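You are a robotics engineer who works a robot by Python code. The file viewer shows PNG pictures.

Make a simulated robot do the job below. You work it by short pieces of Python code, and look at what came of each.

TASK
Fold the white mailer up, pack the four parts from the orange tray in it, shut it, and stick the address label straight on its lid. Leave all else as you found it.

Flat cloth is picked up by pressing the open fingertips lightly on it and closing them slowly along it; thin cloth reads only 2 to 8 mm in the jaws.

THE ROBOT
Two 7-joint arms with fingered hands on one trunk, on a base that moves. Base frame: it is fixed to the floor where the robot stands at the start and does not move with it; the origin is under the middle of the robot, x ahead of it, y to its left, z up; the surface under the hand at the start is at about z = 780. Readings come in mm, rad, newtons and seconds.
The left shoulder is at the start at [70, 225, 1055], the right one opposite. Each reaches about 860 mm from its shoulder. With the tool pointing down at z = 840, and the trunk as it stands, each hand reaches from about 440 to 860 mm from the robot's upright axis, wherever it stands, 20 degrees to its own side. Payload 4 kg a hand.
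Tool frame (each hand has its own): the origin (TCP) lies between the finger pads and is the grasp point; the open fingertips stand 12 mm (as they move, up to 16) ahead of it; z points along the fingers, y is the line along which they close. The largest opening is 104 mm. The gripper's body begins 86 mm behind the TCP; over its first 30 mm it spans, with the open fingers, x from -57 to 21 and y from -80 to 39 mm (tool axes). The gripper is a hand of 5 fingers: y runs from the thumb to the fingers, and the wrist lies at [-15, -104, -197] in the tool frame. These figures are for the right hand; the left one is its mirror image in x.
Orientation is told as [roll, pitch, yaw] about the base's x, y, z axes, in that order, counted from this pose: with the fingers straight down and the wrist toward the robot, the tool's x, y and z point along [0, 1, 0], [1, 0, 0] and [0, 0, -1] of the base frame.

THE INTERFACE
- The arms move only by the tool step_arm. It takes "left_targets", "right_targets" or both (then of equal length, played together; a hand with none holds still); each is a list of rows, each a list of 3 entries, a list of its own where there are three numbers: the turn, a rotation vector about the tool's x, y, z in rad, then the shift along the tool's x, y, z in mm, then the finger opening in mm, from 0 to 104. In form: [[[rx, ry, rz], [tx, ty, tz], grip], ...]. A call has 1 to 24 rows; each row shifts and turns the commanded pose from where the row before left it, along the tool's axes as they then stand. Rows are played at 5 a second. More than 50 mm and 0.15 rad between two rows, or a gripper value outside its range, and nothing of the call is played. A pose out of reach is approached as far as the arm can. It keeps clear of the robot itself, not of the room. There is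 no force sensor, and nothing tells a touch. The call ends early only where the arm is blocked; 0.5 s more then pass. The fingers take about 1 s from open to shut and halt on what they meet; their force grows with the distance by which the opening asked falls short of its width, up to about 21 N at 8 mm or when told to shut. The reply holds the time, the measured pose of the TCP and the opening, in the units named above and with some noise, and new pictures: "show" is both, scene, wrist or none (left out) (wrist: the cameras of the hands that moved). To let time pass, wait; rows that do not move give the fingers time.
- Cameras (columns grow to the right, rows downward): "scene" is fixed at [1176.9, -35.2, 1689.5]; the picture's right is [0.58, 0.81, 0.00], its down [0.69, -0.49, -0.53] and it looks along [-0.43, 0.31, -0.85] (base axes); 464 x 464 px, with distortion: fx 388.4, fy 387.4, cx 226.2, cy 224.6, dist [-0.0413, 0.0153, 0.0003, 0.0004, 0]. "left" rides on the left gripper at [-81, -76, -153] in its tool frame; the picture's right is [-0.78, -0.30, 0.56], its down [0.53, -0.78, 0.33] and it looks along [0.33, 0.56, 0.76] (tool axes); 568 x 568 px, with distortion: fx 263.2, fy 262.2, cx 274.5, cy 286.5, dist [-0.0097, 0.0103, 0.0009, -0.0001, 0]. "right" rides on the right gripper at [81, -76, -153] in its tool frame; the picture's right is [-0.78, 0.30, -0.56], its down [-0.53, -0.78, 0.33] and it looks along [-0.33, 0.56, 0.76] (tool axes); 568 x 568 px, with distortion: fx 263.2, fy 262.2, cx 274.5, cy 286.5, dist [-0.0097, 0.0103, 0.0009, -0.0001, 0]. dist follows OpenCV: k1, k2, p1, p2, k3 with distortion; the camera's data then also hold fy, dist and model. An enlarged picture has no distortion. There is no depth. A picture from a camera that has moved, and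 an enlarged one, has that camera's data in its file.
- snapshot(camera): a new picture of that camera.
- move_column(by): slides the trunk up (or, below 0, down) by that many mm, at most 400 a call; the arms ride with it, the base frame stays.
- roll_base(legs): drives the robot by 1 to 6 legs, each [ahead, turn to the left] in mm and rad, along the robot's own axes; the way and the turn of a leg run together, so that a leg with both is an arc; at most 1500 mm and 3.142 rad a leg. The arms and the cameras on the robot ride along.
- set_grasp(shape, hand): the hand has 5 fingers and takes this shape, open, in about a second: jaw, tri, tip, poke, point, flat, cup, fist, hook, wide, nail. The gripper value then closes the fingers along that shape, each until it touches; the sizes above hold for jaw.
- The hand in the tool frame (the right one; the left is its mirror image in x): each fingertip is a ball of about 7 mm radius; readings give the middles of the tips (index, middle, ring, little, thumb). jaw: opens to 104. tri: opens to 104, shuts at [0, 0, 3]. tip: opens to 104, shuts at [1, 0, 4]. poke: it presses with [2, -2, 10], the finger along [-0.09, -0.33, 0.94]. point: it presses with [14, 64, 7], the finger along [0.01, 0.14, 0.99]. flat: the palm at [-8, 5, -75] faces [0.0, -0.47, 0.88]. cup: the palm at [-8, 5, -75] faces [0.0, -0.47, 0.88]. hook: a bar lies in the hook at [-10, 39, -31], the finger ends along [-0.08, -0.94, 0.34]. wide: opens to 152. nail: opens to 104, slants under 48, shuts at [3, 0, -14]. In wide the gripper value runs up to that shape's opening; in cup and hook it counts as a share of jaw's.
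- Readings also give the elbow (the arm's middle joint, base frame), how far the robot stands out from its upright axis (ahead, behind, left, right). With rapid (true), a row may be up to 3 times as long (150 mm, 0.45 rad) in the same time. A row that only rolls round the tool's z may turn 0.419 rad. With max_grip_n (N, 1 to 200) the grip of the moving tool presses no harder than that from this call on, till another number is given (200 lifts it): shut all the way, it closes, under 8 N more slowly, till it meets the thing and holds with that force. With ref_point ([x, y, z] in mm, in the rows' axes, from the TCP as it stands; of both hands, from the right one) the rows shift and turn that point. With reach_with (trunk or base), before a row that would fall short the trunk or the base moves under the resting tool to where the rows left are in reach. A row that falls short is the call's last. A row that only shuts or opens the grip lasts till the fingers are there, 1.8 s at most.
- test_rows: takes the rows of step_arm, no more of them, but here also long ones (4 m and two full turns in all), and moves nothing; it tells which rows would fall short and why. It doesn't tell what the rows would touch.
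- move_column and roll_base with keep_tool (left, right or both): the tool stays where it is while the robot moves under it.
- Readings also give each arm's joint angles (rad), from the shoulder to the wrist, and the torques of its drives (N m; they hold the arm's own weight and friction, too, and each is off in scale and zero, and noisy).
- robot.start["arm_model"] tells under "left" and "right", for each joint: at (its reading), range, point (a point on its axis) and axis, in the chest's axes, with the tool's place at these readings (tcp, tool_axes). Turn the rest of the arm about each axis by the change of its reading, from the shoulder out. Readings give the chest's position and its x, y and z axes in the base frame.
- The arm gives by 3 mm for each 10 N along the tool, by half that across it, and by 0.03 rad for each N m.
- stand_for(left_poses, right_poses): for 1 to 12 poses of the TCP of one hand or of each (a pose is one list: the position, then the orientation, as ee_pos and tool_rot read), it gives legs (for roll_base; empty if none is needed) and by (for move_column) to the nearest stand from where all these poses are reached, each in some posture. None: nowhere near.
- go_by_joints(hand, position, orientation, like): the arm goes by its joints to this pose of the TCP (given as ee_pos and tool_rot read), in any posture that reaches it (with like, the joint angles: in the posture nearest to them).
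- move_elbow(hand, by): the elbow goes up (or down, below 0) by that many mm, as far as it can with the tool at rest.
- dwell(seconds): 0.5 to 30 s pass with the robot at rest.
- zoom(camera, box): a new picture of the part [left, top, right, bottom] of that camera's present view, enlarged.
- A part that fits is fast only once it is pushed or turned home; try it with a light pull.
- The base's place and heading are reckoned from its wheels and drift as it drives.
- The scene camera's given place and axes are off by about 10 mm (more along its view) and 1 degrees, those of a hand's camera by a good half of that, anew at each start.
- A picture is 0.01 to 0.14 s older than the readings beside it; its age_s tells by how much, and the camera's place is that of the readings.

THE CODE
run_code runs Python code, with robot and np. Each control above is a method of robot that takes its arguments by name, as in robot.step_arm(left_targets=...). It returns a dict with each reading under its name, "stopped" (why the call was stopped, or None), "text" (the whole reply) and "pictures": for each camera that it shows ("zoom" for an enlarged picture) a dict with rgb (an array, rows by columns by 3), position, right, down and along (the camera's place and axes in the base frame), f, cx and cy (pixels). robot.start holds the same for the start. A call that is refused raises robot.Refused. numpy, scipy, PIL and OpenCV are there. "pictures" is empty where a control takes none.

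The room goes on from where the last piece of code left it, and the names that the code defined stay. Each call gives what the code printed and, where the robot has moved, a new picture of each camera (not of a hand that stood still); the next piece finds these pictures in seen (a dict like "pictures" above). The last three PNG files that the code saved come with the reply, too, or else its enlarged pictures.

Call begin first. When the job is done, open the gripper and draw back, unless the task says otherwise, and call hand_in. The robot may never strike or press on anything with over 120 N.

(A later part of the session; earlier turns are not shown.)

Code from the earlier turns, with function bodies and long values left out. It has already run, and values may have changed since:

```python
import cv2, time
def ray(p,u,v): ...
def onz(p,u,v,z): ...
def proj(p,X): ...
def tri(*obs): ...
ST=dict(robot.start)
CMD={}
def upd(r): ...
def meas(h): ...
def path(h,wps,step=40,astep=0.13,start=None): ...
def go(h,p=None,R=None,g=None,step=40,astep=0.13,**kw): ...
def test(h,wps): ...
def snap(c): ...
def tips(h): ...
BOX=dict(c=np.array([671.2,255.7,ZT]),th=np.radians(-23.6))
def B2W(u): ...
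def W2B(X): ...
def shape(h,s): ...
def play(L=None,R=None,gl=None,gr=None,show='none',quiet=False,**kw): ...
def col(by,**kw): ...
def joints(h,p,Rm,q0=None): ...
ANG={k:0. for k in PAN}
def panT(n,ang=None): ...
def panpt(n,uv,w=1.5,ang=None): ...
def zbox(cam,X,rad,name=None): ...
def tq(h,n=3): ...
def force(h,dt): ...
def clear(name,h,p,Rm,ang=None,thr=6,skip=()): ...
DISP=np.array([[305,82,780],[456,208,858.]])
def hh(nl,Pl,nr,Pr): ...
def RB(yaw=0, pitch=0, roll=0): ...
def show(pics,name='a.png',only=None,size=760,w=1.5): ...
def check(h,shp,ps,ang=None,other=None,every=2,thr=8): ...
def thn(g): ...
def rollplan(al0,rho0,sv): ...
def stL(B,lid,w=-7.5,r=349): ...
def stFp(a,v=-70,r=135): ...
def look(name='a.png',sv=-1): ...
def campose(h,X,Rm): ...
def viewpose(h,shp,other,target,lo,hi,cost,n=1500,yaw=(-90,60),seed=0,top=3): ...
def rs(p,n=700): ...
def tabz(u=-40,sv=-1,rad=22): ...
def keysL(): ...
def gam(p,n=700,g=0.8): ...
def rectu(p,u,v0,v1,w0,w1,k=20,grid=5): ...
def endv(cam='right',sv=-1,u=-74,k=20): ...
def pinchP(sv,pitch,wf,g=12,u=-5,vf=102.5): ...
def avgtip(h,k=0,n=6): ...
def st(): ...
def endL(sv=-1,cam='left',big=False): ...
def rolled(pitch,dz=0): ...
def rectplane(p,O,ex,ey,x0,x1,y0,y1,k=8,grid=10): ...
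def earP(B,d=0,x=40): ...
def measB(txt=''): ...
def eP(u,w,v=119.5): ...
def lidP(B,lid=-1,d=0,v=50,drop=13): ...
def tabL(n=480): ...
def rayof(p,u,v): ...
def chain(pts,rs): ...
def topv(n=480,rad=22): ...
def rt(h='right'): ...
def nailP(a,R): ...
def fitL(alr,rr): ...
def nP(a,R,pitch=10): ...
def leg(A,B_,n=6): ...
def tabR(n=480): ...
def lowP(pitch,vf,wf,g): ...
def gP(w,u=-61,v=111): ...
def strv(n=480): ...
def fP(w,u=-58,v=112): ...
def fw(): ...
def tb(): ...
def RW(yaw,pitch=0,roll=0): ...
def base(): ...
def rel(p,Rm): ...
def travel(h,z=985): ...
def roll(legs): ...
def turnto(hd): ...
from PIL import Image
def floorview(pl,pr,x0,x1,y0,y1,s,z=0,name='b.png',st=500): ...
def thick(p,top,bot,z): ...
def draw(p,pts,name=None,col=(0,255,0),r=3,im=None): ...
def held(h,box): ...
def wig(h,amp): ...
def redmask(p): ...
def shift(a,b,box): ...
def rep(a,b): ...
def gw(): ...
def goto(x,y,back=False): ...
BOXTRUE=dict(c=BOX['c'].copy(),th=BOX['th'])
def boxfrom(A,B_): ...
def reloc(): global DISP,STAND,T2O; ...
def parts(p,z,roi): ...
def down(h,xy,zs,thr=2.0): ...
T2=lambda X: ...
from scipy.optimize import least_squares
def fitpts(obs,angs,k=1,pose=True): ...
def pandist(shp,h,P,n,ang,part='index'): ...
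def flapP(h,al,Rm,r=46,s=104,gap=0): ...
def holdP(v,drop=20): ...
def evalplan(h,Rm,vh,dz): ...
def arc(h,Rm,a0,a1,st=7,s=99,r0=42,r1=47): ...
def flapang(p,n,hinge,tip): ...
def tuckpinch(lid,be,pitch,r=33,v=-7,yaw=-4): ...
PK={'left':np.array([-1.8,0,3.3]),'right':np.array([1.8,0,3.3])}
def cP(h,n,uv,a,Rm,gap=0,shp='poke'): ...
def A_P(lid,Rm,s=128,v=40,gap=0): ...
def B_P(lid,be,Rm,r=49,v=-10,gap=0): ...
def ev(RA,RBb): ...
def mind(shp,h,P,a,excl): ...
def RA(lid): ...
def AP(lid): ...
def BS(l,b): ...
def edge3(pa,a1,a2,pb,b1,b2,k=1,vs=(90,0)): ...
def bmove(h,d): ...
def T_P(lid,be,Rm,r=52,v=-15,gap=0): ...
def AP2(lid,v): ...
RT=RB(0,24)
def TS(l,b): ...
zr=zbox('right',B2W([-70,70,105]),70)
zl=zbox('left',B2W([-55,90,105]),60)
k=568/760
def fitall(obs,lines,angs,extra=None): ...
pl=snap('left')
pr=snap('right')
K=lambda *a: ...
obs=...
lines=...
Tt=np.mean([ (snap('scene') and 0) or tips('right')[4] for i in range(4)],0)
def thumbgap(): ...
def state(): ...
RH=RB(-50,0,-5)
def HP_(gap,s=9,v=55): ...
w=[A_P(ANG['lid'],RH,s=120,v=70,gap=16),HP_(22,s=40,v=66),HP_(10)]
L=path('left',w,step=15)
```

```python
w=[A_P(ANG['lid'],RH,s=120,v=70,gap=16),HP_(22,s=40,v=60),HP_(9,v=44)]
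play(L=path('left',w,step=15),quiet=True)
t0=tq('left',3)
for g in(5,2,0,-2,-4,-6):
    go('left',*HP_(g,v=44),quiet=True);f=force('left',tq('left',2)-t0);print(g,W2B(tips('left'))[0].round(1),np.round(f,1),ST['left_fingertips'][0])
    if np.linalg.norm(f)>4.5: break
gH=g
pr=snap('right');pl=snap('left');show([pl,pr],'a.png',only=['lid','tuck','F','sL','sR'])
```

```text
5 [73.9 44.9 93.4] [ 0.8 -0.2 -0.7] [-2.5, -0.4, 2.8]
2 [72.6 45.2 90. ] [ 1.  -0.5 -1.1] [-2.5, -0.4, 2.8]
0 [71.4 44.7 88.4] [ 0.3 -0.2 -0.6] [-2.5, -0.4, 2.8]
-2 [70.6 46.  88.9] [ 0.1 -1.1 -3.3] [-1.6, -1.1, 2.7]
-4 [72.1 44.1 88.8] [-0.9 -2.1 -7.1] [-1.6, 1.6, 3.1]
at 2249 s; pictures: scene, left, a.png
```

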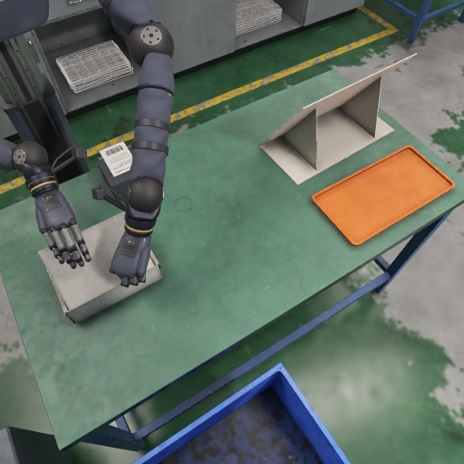

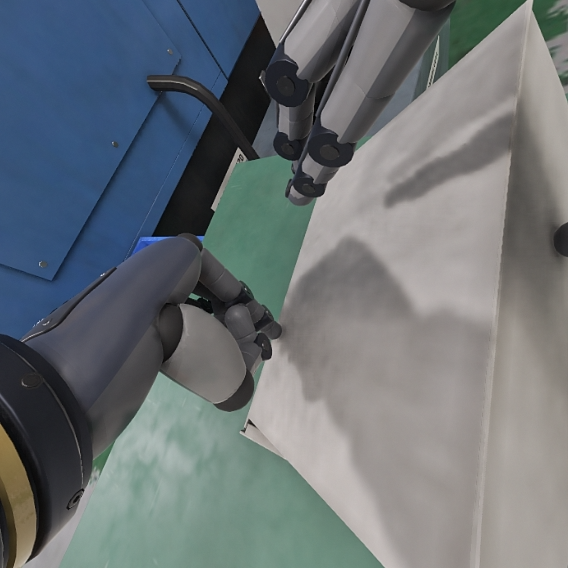

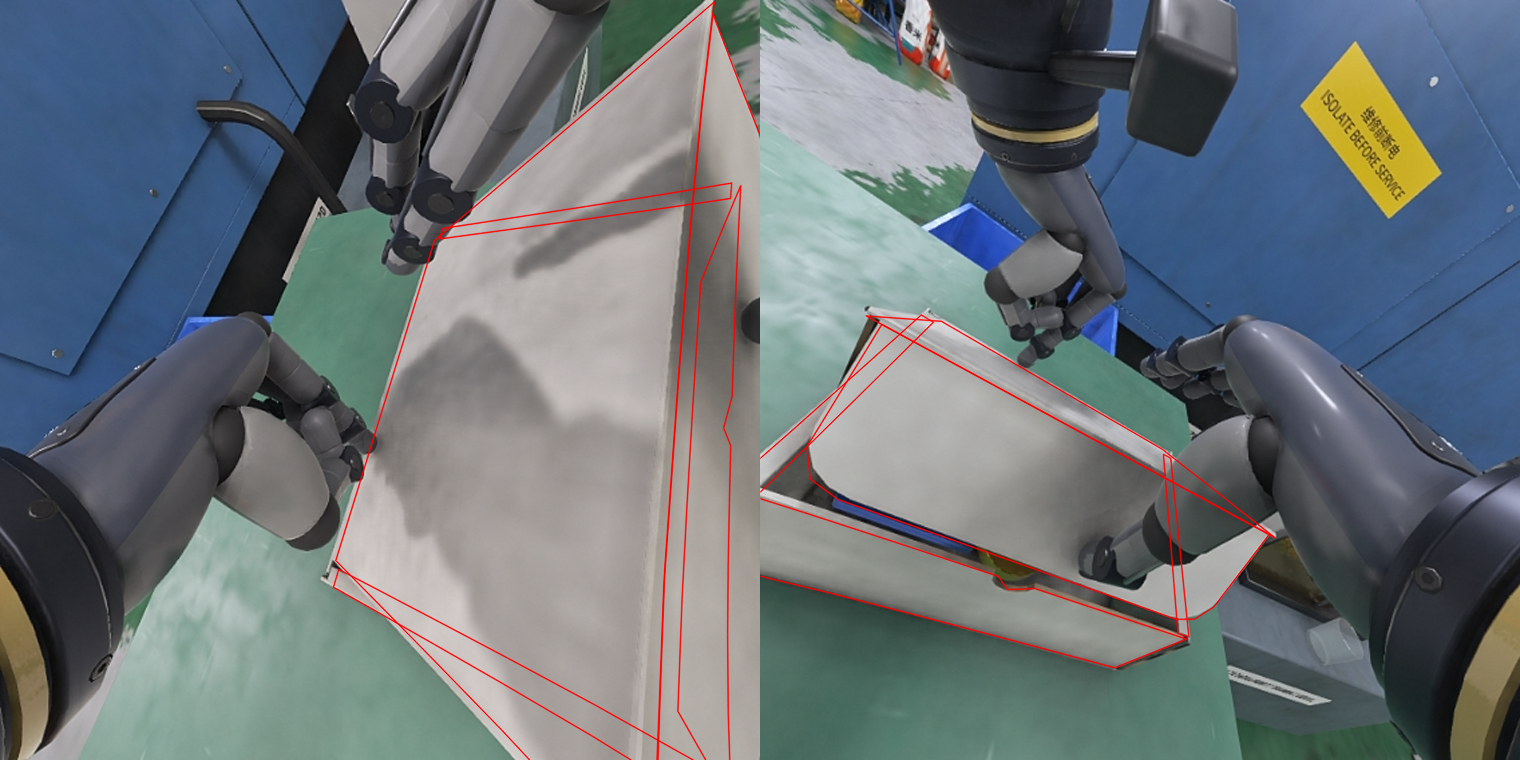

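```python
def thumbpt(l,b,r): return B2W(panpt('tuck',(298.5+r,-17),-6.5,dict(ANG,lid=l,tuck=b))[0])
X0=thumbpt(ANG['lid'],ANG['tuck'],48.6);p0=CMD['right'][0].copy()
w=[(p0+thumbpt(l,b,r)-X0,RT) for l,b,r in[(55.5,102,48),(57,106,47.5),(60,106,47)]]
print([(x[0]-p0).round(1) for x in w])
play(R=path('right',w,step=2))
zr=zbox('right',B2W([-72,60,95]),65);pr=snap('right');pl=snap('left');ANG.update(lid=60,tuck=105)
show([zr,pl],'a.png',only=['lid','tuck','F','sL'])
```

```text
[array([ 3.2,  0.1, -1.9]), array([ 5.3,  0.1, -6.9]), array([  3.8,   0.1, -14.1])]
right pos [718.4 -68.4 909.8] err [-0.6  0.7  2.9] aerr 0.004 grip 92.4 q [ 0.1  0.2 -0.7  1.7  2.4  0.9 -2. ]
at 2256 s; pictures: scene, right, a.png
```

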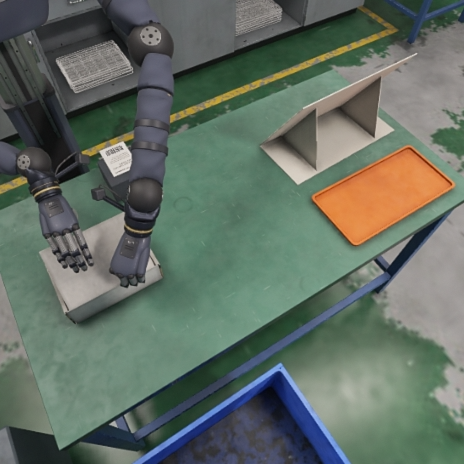

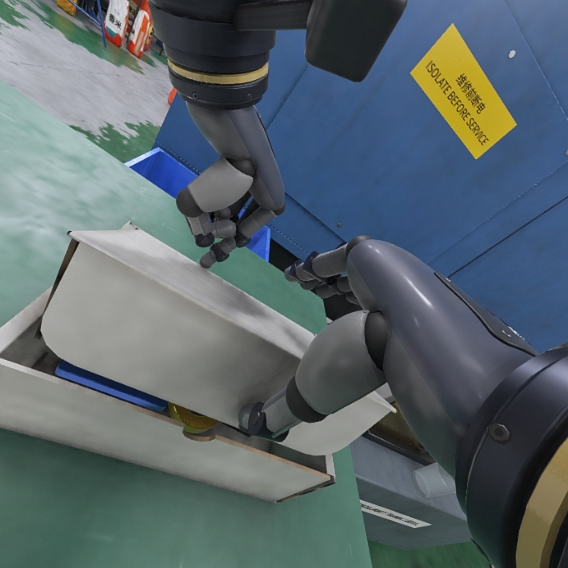

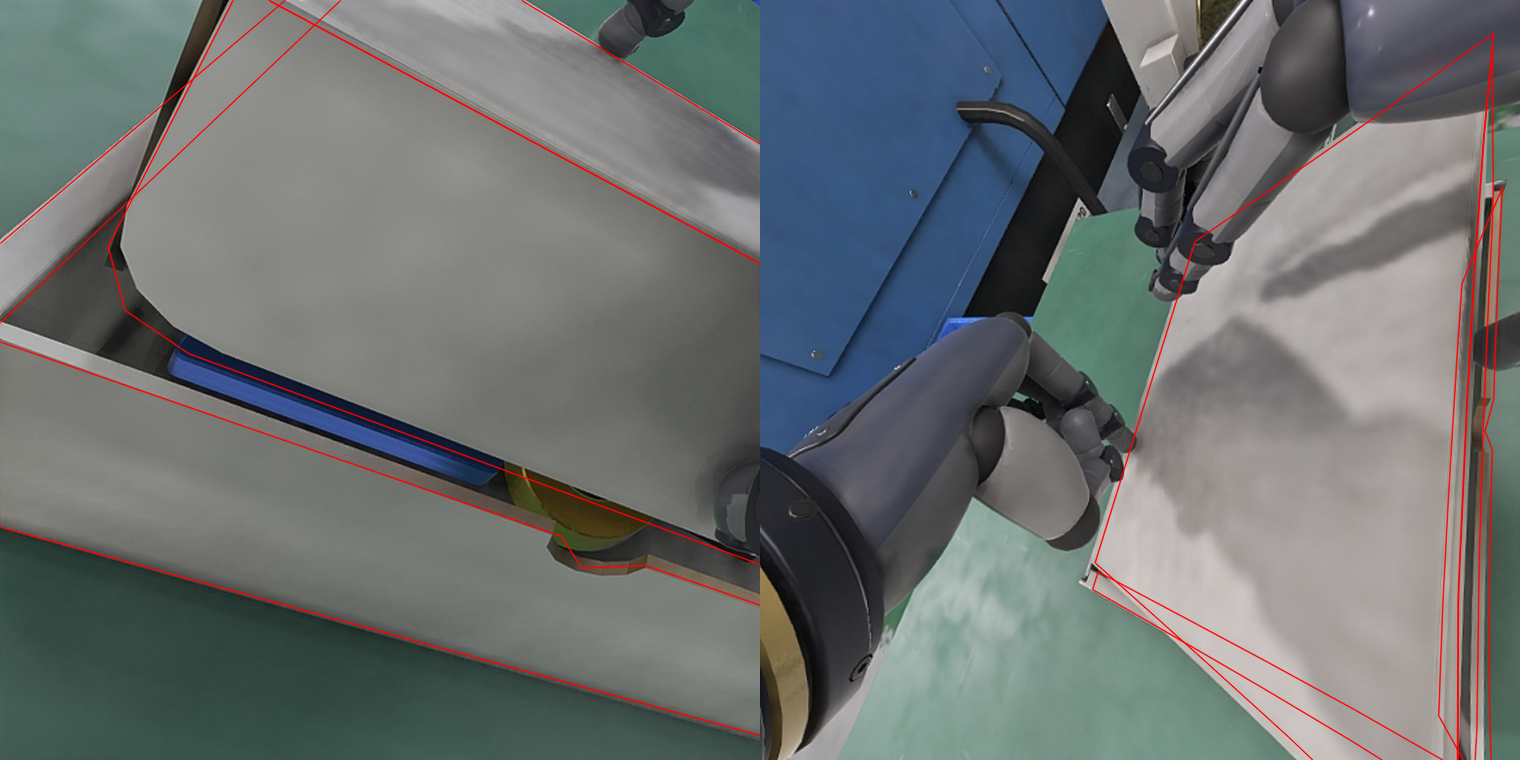

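```python
Tt=tips('right')[4]
obs=[(pr,'lid',(298.5,107),1.4,(70,233)),(zr,'F',(-149,10),0,K(553,536)),(zr,'F',(-149,-10),0,K(648,567)),(pr,'F',(-149,-115.5),0,(333,482)),(pr,'F',(-76,-117),0,(277,503)),(pr,'B',(150,115.5),1.4,(130,223)),(pr,'lid',(298.5,-107),1.4,(395,411)),(pl,'B',(150,115.5),1.4,K(324,579)),(pl,'F',(-149,-115.5),0,K(742,184))]
lines=[(zr,'tuck',(365,-50),(365,50),0,[K(178,329),K(720,543)]),(zr,'F',(-149,-50),(-149,50),0,[K(0,341),K(760,604)]),(pl,'lid',(298.5,-50),(298.5,50),0,[K(684,760),K(722,140)])]
fitall(obs,lines,['B','lid','tuck'],thumbgap);state()
X0=thumbpt(ANG['lid'],ANG['tuck'],47);p0=CMD['right'][0].copy();l1,b1=ANG['lid'],ANG['tuck']
for d in(2,4,6,8): print(d,panpt('tuck',(365,0),0,dict(ANG,lid=l1+d)).round(1),W2B(thumbpt(l1+d,b1,47)).round(1))
```

```text
[738.2 -49.2   1.2  91.   59.7 107.4] res [-0.4  0.9  1.4  0.5 -0.9  0.1 -0.6 -2.3 -1.7 -1.4  1.7  1.   0.4 -0.1  2.1 -0.4  1.1  2.1 -0.4  1.2 -0.5 -0.6  0.6  1.6 -0.5]
tip outer [[-70.    0.   83.4]] F inner top [[-74.2  50.   74.5]] thumb r [342.9 -14.9  -6.    1. ] A gap 1.2
D 144.9 to wall 149.0
2 [[-70.2   0.   78.3]] [-73.2 -17.   98.6]
4 [[-70.2   0.   73.3]] [-74.  -17.   93.5]
6 [[-70.    0.   68.2]] [-74.5 -17.   88.3]
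8 [[-69.7   0.   63.2]] [-74.9 -17.   83.1]
at 2256 s; pictures: none, as the robot has not moved
```

```python
w=[(p0+thumbpt(l1+d,b1-e,47)-X0,RT) for d,e in[(3,0.5),(5,1),(7,1.5)]]
play(R=path('right',w,step=2.5))
zr=zbox('right',B2W([-72,50,85]),70);pl=snap('left');ANG.update(lid=l1+6.5,tuck=105.5)
show([zr,pl],'a.png',only=['lid'])
```

```text
right pos [715.4 -70.  890.6] err [-0.1 -0.8  1.5] aerr 0.003 grip 92.8 q [ 0.1  0.2 -0.7  1.6  2.4  0.9 -2. ]
at 2262 s; pictures: scene, right, a.png
```

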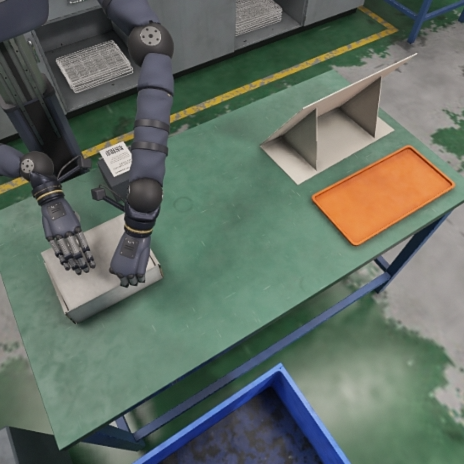

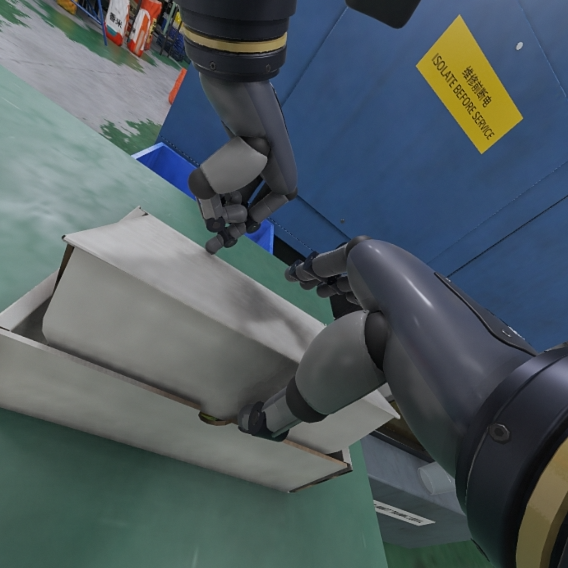

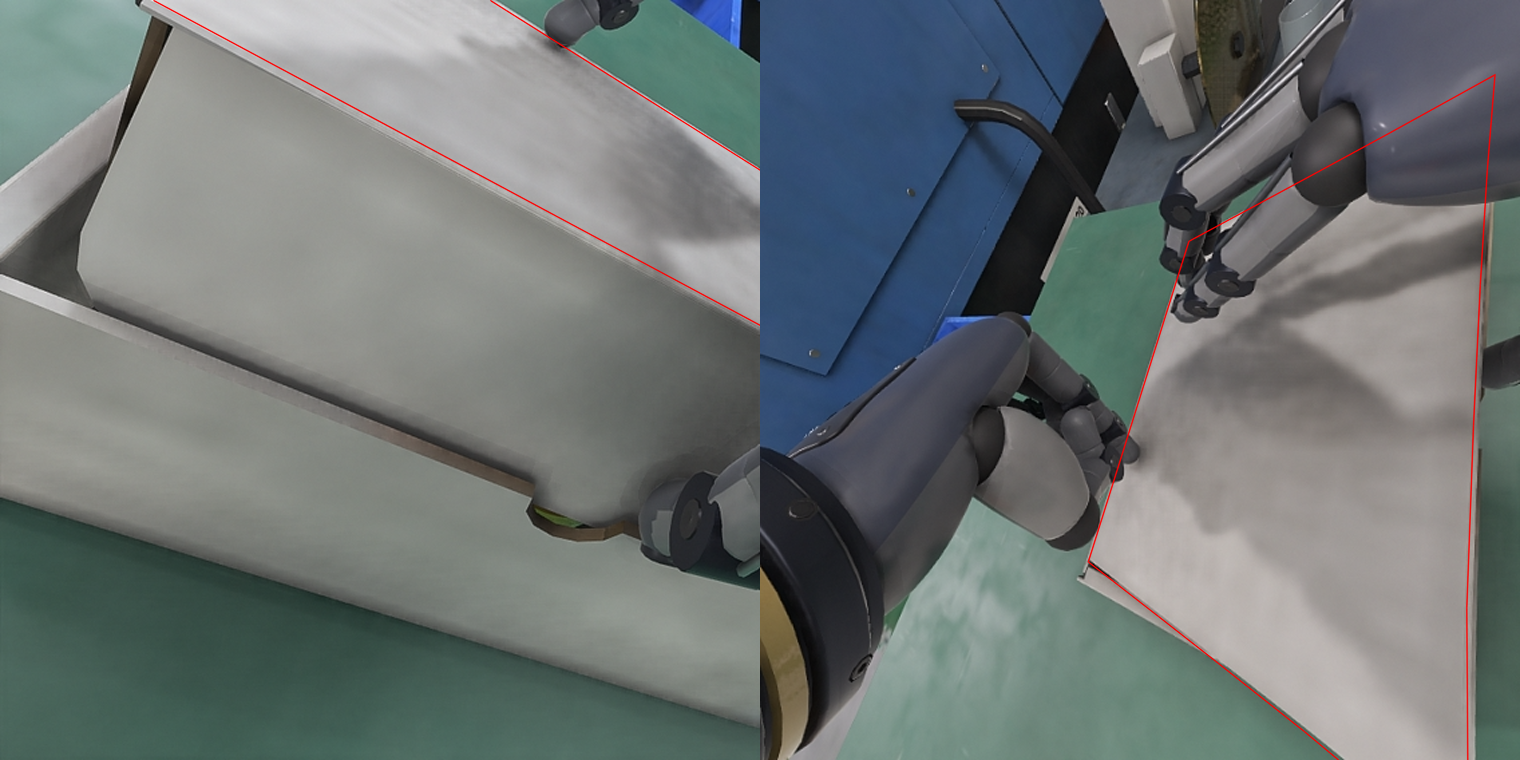

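```python
ANG['lid']=67
w=[HP_(10,v=48),A_P(67,RH,s=70,v=66,gap=14),A_P(67,RH,s=128,v=66,gap=8),A_P(67,RH,s=128,v=66,gap=-0.5)]
L=path('left',w[:3],step=15);check('left','poke',L,other='jaw104',thr=5)
play(L=L+path('left',w[3:],step=3,start=w[2]),quiet=True)
play(R=path('right',[bmove('right',[-5,0,1]),bmove('right',[-14,0,8])],step=3),L=[A_P(l,RH,s=128,v=66) for l in(67.5,68,69,70,71,72)],quiet=True)
play(R=path('right',[bmove('right',[-30,-15,60]),(B2W([-95,-120,190]),RB(22,24))],step=20),L=[A_P(l,RH,s=128,v=66) for l in np.linspace(73,80,6)])
pr=snap('right');pl=snap('left');ANG.update(lid=80,tuck=95)
show([pl,pr],'a.png',only=['lid','F','sL','sR'])
```

```text
checked 10 q end [ 1.1  0.5 -1.7  1.5  1.  -0.5  0.4]
left pos [688.2  17.2 888.3] err [0.3 0.1 1.6] aerr 0.004 grip 0.2 q [ 1.1  0.5 -1.9  1.5  0.9 -0.4  0.5]
right pos [ 645.7 -170.4  972.6] err [-0.   0.8  2.6] aerr 0.007 grip 97.6 q [-0.1  0.9 -0.7  2.1  2.9  0.6 -2.1]
at 2273 s; pictures: scene, right, left, a.png
```

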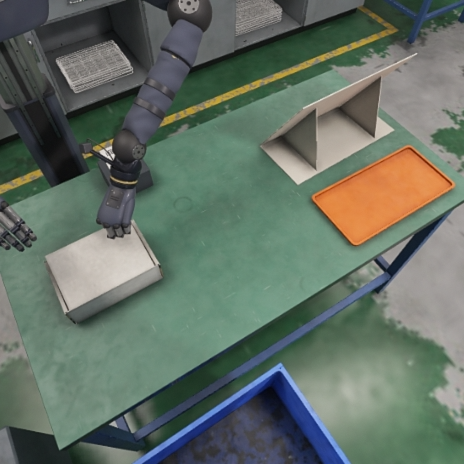

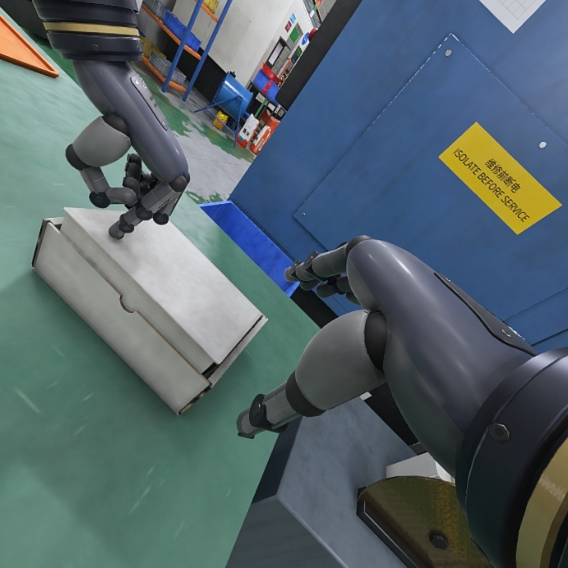

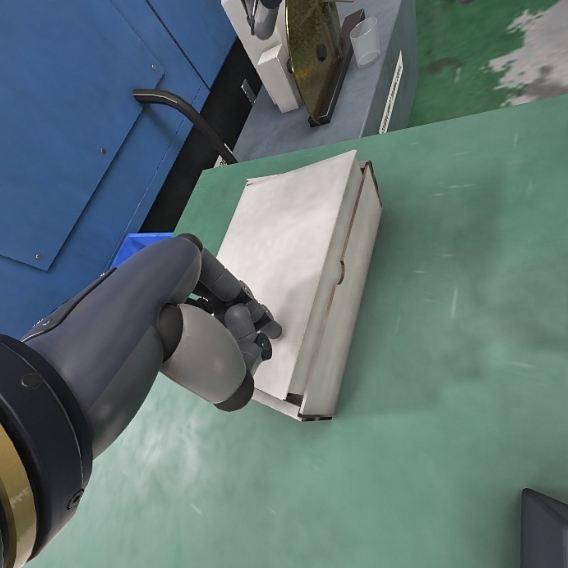

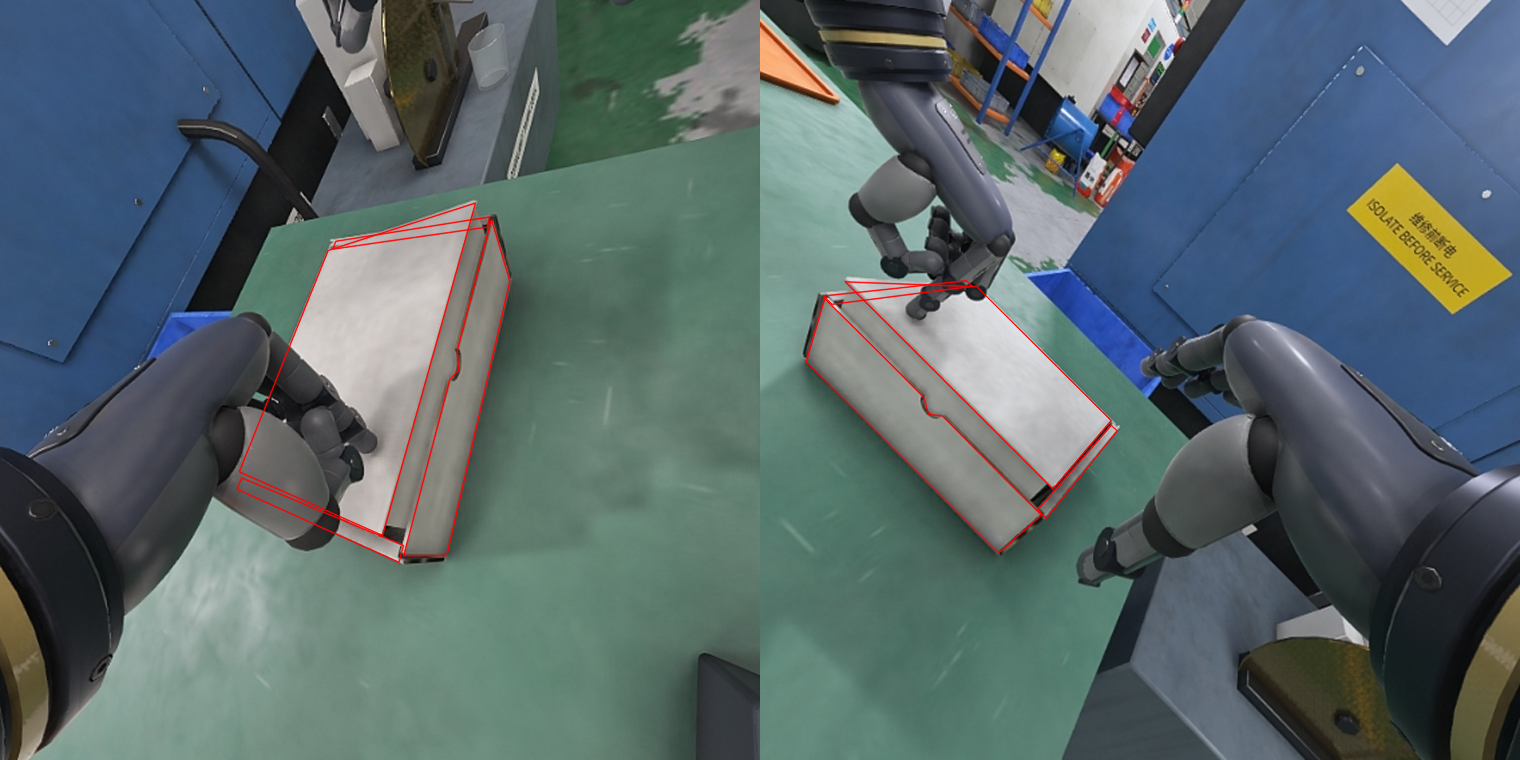

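```python
t0=tq('left',3)
for l in(83,86,88,89,90,91):
    go('left',*A_P(l,RH,s=128,v=66),step=3,quiet=True);f=force('left',tq('left',2)-t0);print(l,W2B(tips('left'))[0].round(1),np.round(f,1))
    if np.linalg.norm(f)>4: break
zr=zbox('right',B2W([-40,0,70]),130);zl=zbox('left',B2W([-60,60,70]),75)
Image.fromarray(np.hstack([cv2.resize(z['rgb'],(760,760),interpolation=cv2.INTER_CUBIC) for z in(zl,zr)])).save('a.png')
```

```text
83 [-49.7  67.2  98.2] [-0.7  0.7 -0.1]
86 [-52.6  68.6  92.1] [-0.1 -0.4  1.1]
88 [-51.9  66.8  88.2] [-0.3 -0.  -0. ]
89 [-52.3  67.   86.2] [-0.3 -0.1  0.8]
90 [-54.5  67.   84.1] [-0.1 -0.8 -0.9]
91 [-54.6  66.8  81.2] [-0.8  0.6  0.9]
at 2298 s; pictures: scene, left, a.png
```

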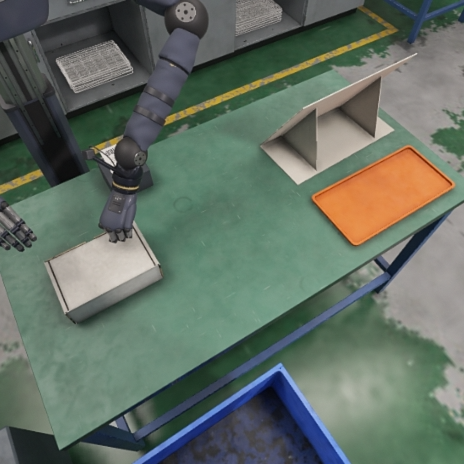

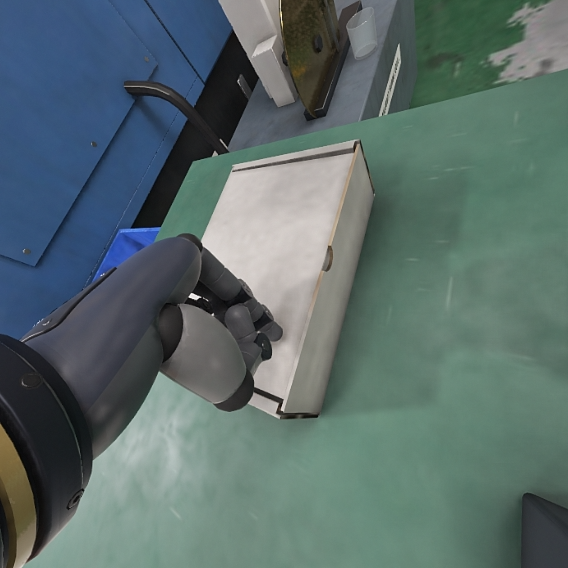

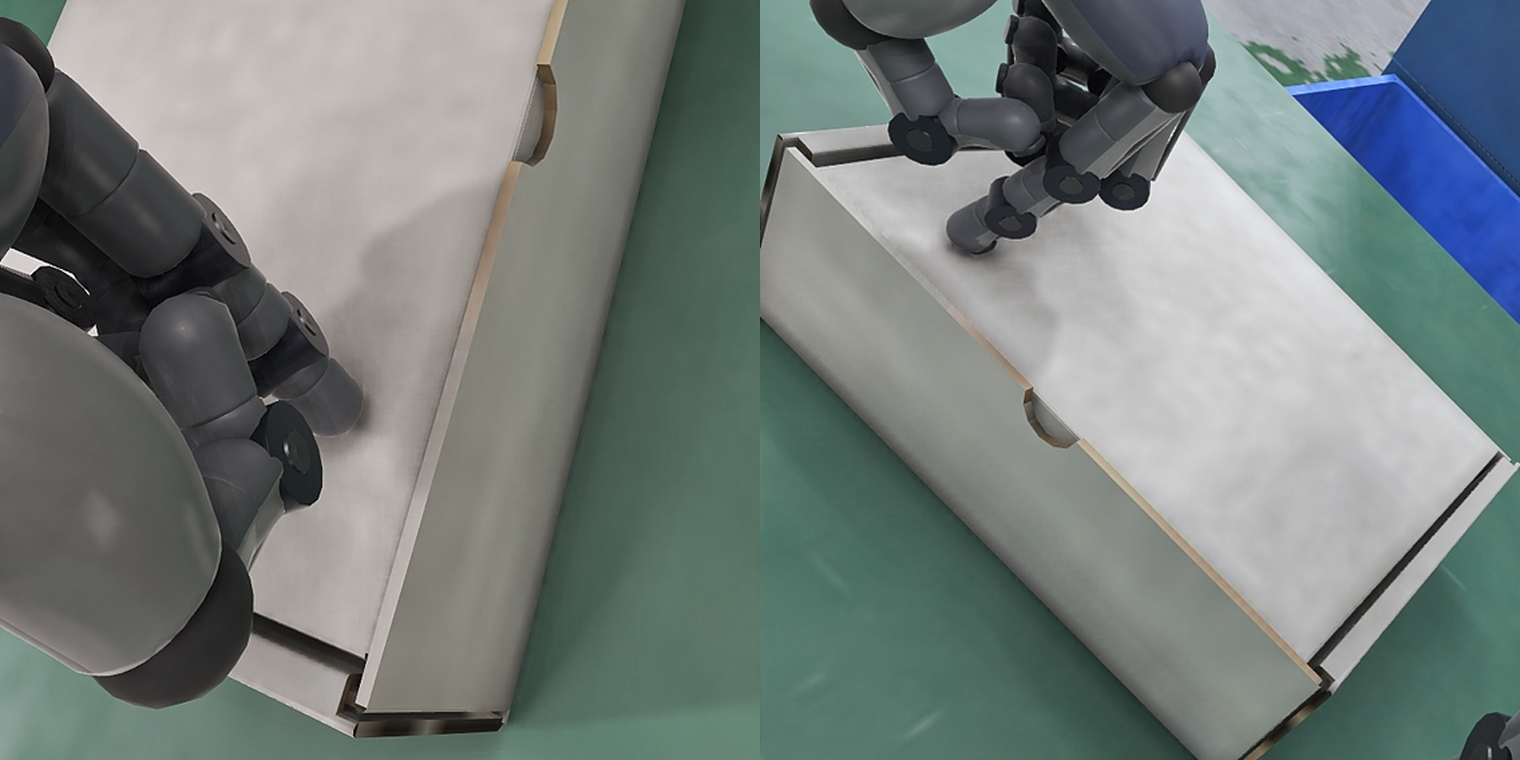

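```python
p,Rm=CMD['left']
go('left',p+[0,0,14],step=2,quiet=True);go('left',p+[0,0,45],step=10,quiet=True)
zr1=zbox('right',B2W([-40,0,70]),130)
upd(robot.dwell(seconds=10))
zr=zbox('right',B2W([-40,0,70]),130);zl=zbox('left',B2W([-60,60,70]),75)
Image.fromarray(np.hstack([z['rgb'] for z in(zl,zr1,zr)])).save('a.png')
```

```text
at 2317 s; pictures: scene, left, a.png
```

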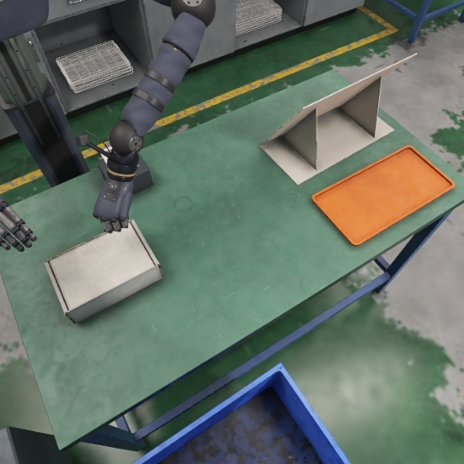

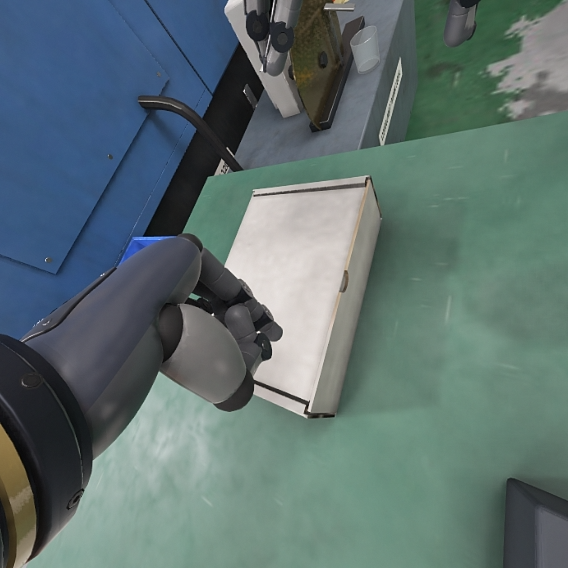

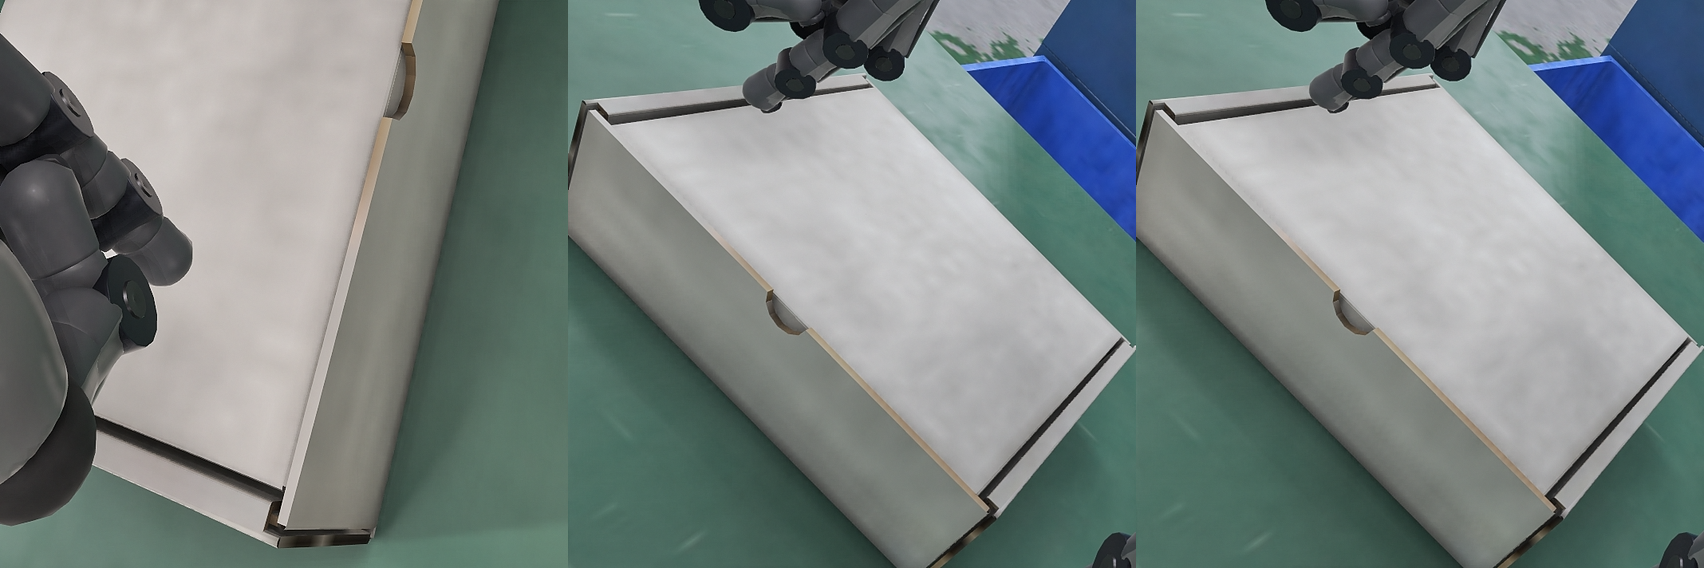

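```python
ANG.update(lid=90,tuck=89,B=91)
BOXTRUE0=BOXTRUE;T2O0=T2O
go('left',B2W([-20,170,250]),RB(-20,20),step=30,quiet=True)
shape('left','jaw')
print(ST['right_joint angles'])
joints('right',B2W([-30,-170,270]),RB(12,22),[0.6,0.6,-0.7,1.5,0.9,-1.1,0.2])
print(ST['stands out'])
```

```text
[-0.075, 0.86, -0.702, 2.129, 2.855, 0.641, -2.122]
ik [ 0.1  0.9 -0.5  2.2  0.1 -0.9  0.8] e 0.000 mg 0.32 [ 331.4 -493.8 1169.1]
right [ 711.1 -219.9 1050.1] [ 0.   0.8 -0.5  2.2  0.1 -0.9  0.8] [331.0, -492.0, 1164.2]
[596.0, 270.0, 535.0, 548.0]
at 2327 s; pictures: scene, right, left
```

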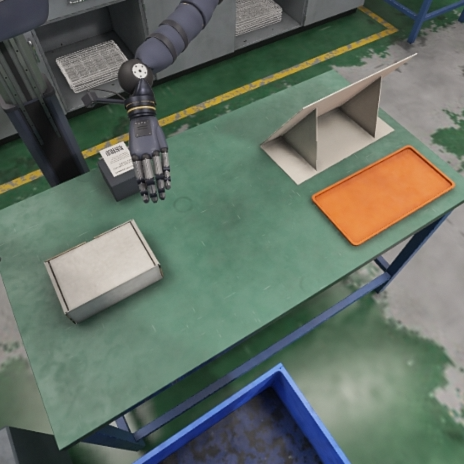

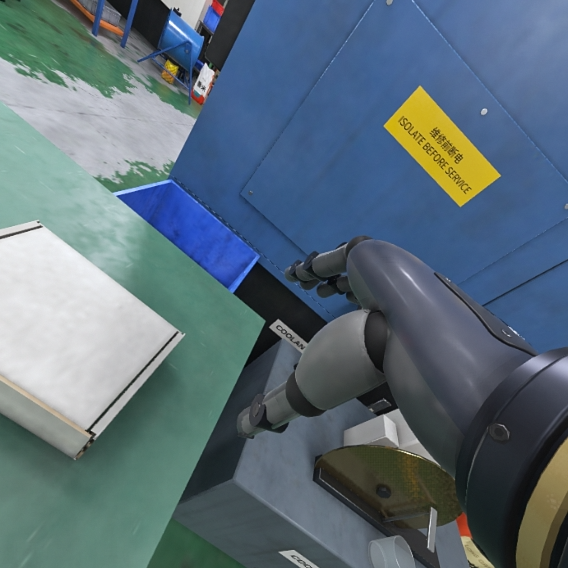

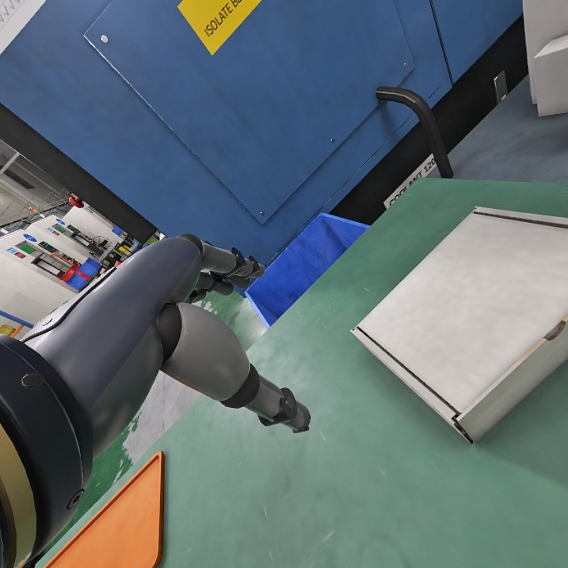

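```python
roll([[-370,0]]);col(-150)
print(meas('left')[0],meas('right')[0],DISP)
PL=(np.array([385,235,915.]),RW(-22,25));PR=(np.array([400,-20,880.]),RW(25,30))
L=path('left',[(np.array([360,235,925.]),PL[1]),PL],step=30);R=path('right',[PR],step=30)
check('left','jaw104',L);check('right','jaw104',R)
print(test('left',[PL]),test('right',[PR]))
```

```text
[-166.1, -54.9, 0.073] None []
chest [-166.2, -53.4, 1237.7]
[347.3  97.3 882.8] [ 343.6 -242.9  901.9] [[378.2  48.5 780. ]
 [538.  185.2 857. ]]
checked 6 q end [ 0.9  1.2 -1.4  1.9  0.3 -0.3  1.1]
checked 8 q end [ 0.3  0.3 -0.8  1.8 -0.2 -0.8  0.7]
every row is in reach
left fingertips at the last pose, as now bent (base frame): [[433.0, 209.0, 936.0], [441.0, 224.0, 935.0], [446.0, 240.0, 939.0], [442.0, 258.0, 955.0], [335.0, 255.0, 888.0]] every row is in reach
right fingertips at the last pose, as now bent (base frame): [[444.0, 8.0, 905.0], [453.0, -7.0, 905.0], [459.0, -22.0, 909.0], [455.0, -42.0, 923.0], [354.0, -41.0, 847.0]]
at 2336 s; pictures: scene, right, left
```

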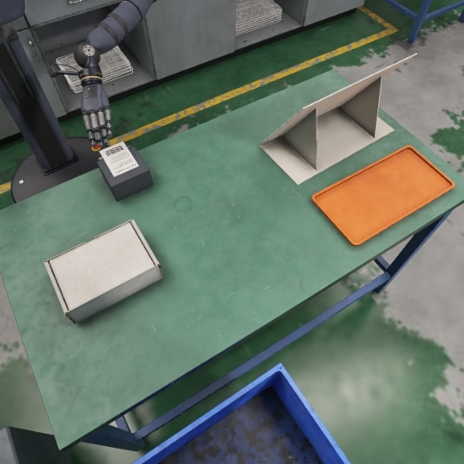

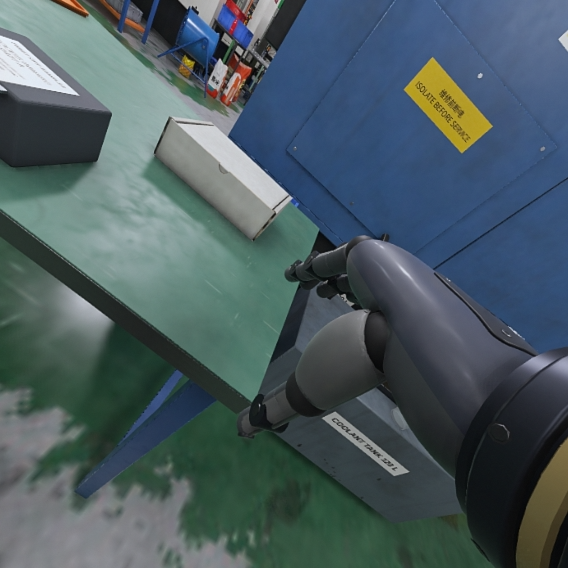

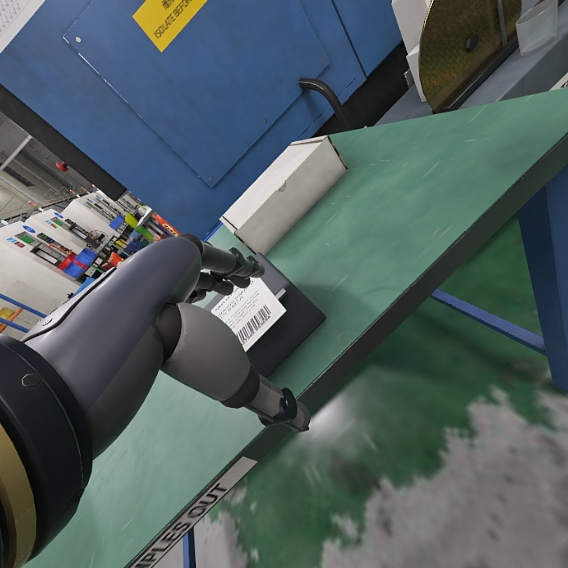

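```python
play(L=L,R=R)
zl=zbox('left',[420,115,850],75);zr=zbox('right',[410,110,850],70)
pl=snap('left');pr=snap('right')
Image.fromarray(np.hstack([cv2.resize(z['rgb'],(800,800),interpolation=cv2.INTER_CUBIC) for z in(zl,zr)])).save('a.png')
```

```text
left pos [383.9 234.7 914.6] err [-1.1 -0.3 -0.4] aerr 0.003 grip 98.4 q [ 0.9  1.2 -1.4  1.9  0.3 -0.3  1.1]
right pos [400.2 -19.7 878.9] err [ 0.2  0.3 -1.1] aerr 0.006 grip 97.6 q [ 0.3  0.3 -0.8  1.8 -0.2 -0.8  0.7]
at 2343 s; pictures: scene, right, left, a.png
```

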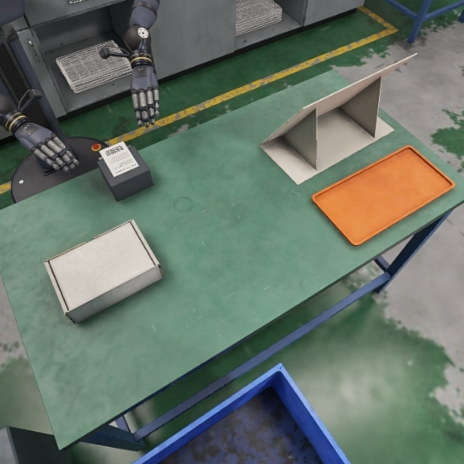

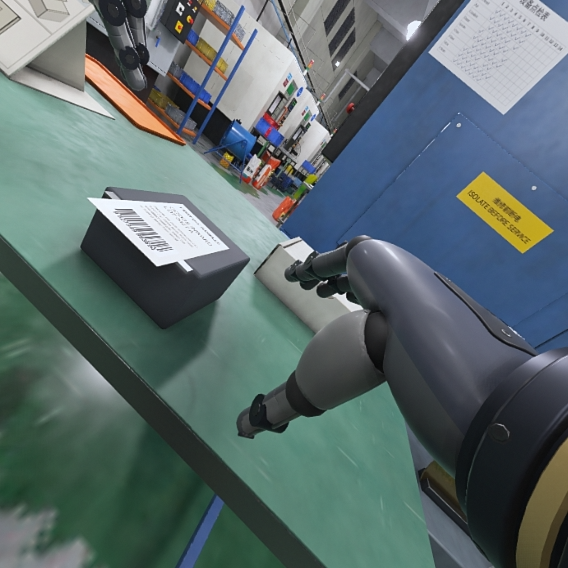

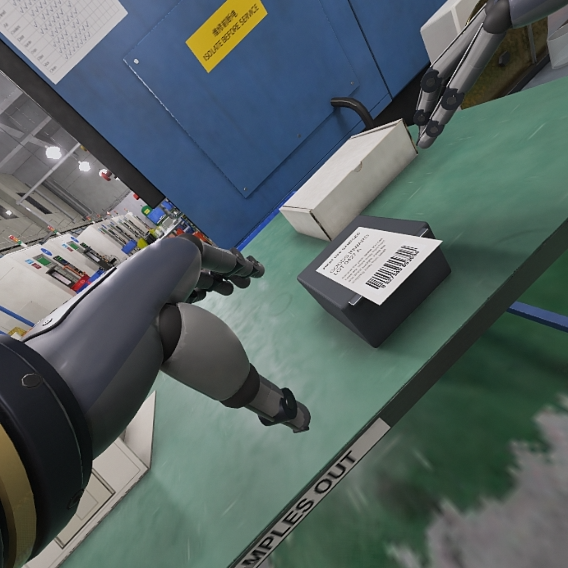

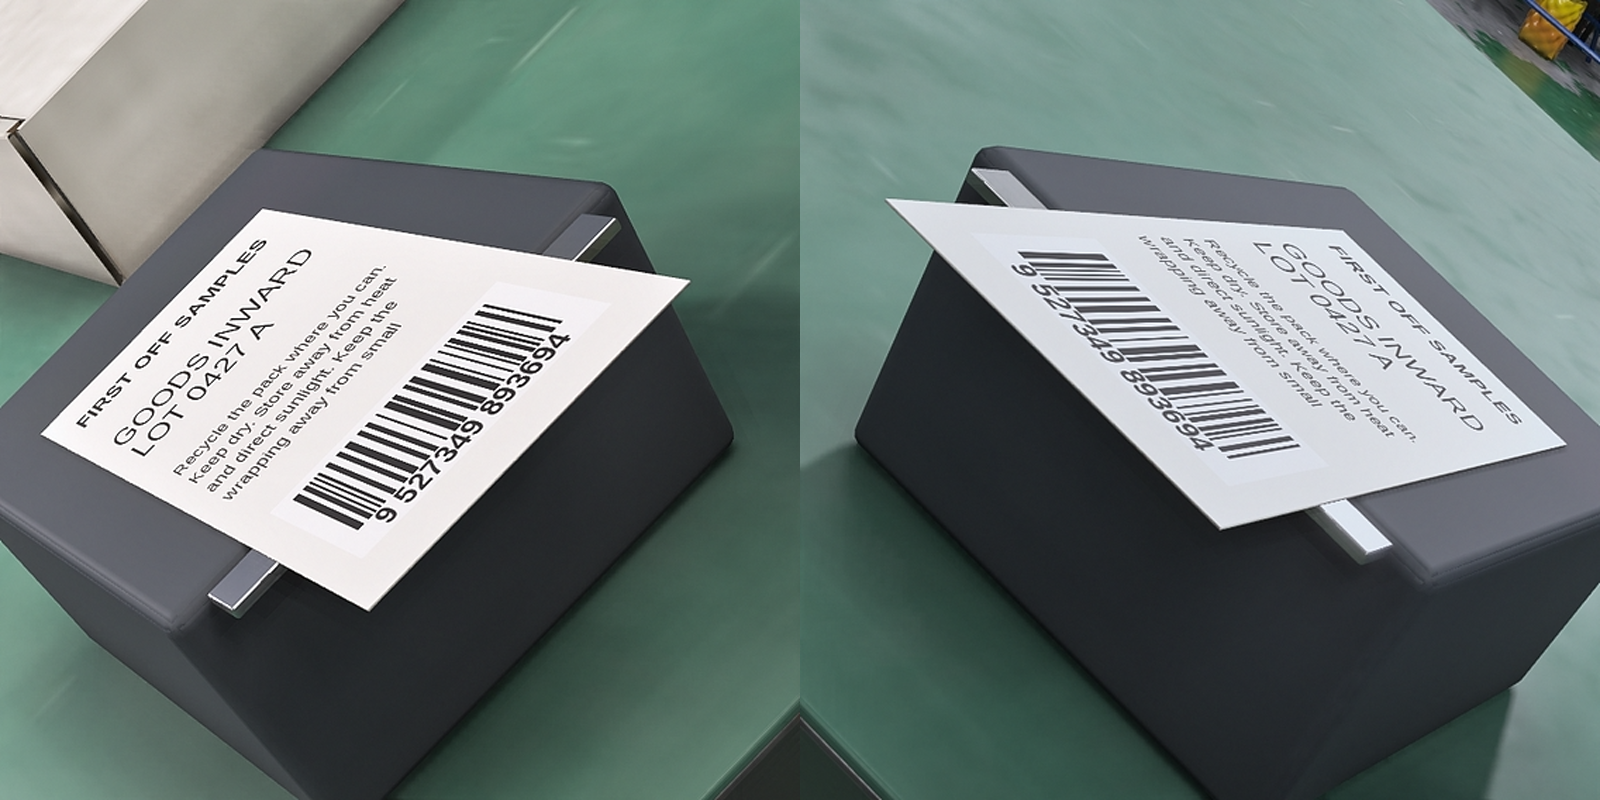

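```python
k=568/800;Q=lambda *a:tuple(np.array(a)*k)
cor={'farL':((41,436),(540,230)),'farR':((262,209),(766,445)),'nearR':((690,281),(421,529)),'nearL':((370,610),(87,200))}
LC={}
for n,(a,b) in cor.items():
    LC[n],e=tri((zl,*Q(*a)),(zr,*Q(*b)));print(n,LC[n].round(1),e)
print('peel L',tri((zl,*Q(236,608)),(zr,*Q(172,169))),'peel R',tri((zl,*Q(616,218)),(zr,*Q(566,553))))
ex=(LC['farL']+LC['farR']-LC['nearL']-LC['nearR'])/2;ey=(LC['farL']+LC['nearL']-LC['farR']-LC['nearR'])/2
print('len',np.linalg.norm(ex),np.linalg.norm(ey),'yaw',np.degrees(np.arctan2(ex[1],ex[0])),np.degrees(np.arctan2(ey[1],ey[0]))-90,ex,ey)
print('disp bottom',onz(zl,*Q(733,440),780),onz(zr,*Q(57,440),780))
print('table edge',[onz(pr,*a,780).round() for a in[(0,236),(325,567)]],[onz(pl,*a,780).round() for a in[(567,218),(230,567)]])
```

```text
farL [496.4 157.7 854.8] [0.4, 0.4]
farR [497.9  81.6 854.8] [0.6, 0.6]
nearR [384.   79.8 854.9] [0.6, 0.6]
nearL [382.8 155.4 855. ] [0.4, 0.4]
peel L (array([406.4, 167.1, 854.3]), [0.5, 0.5]) peel R (array([408. ,  68.7, 854.3]), [0.7, 0.7])
len 113.74358321260377 75.89627803668995 yaw 1.0298605687904712 1.0436216069201976 [113.7   2.   -0.1] [-1.4 75.9  0. ]
disp bottom [418.8  59.8 780. ] [416.3 176.2 780. ]
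table edge [array([366., 198., 780.]), array([ 371., -161.,  780.])] [array([372., -28., 780.]), array([364., 412., 780.])]
at 2343 s; pictures: none, as the robot has not moved
```

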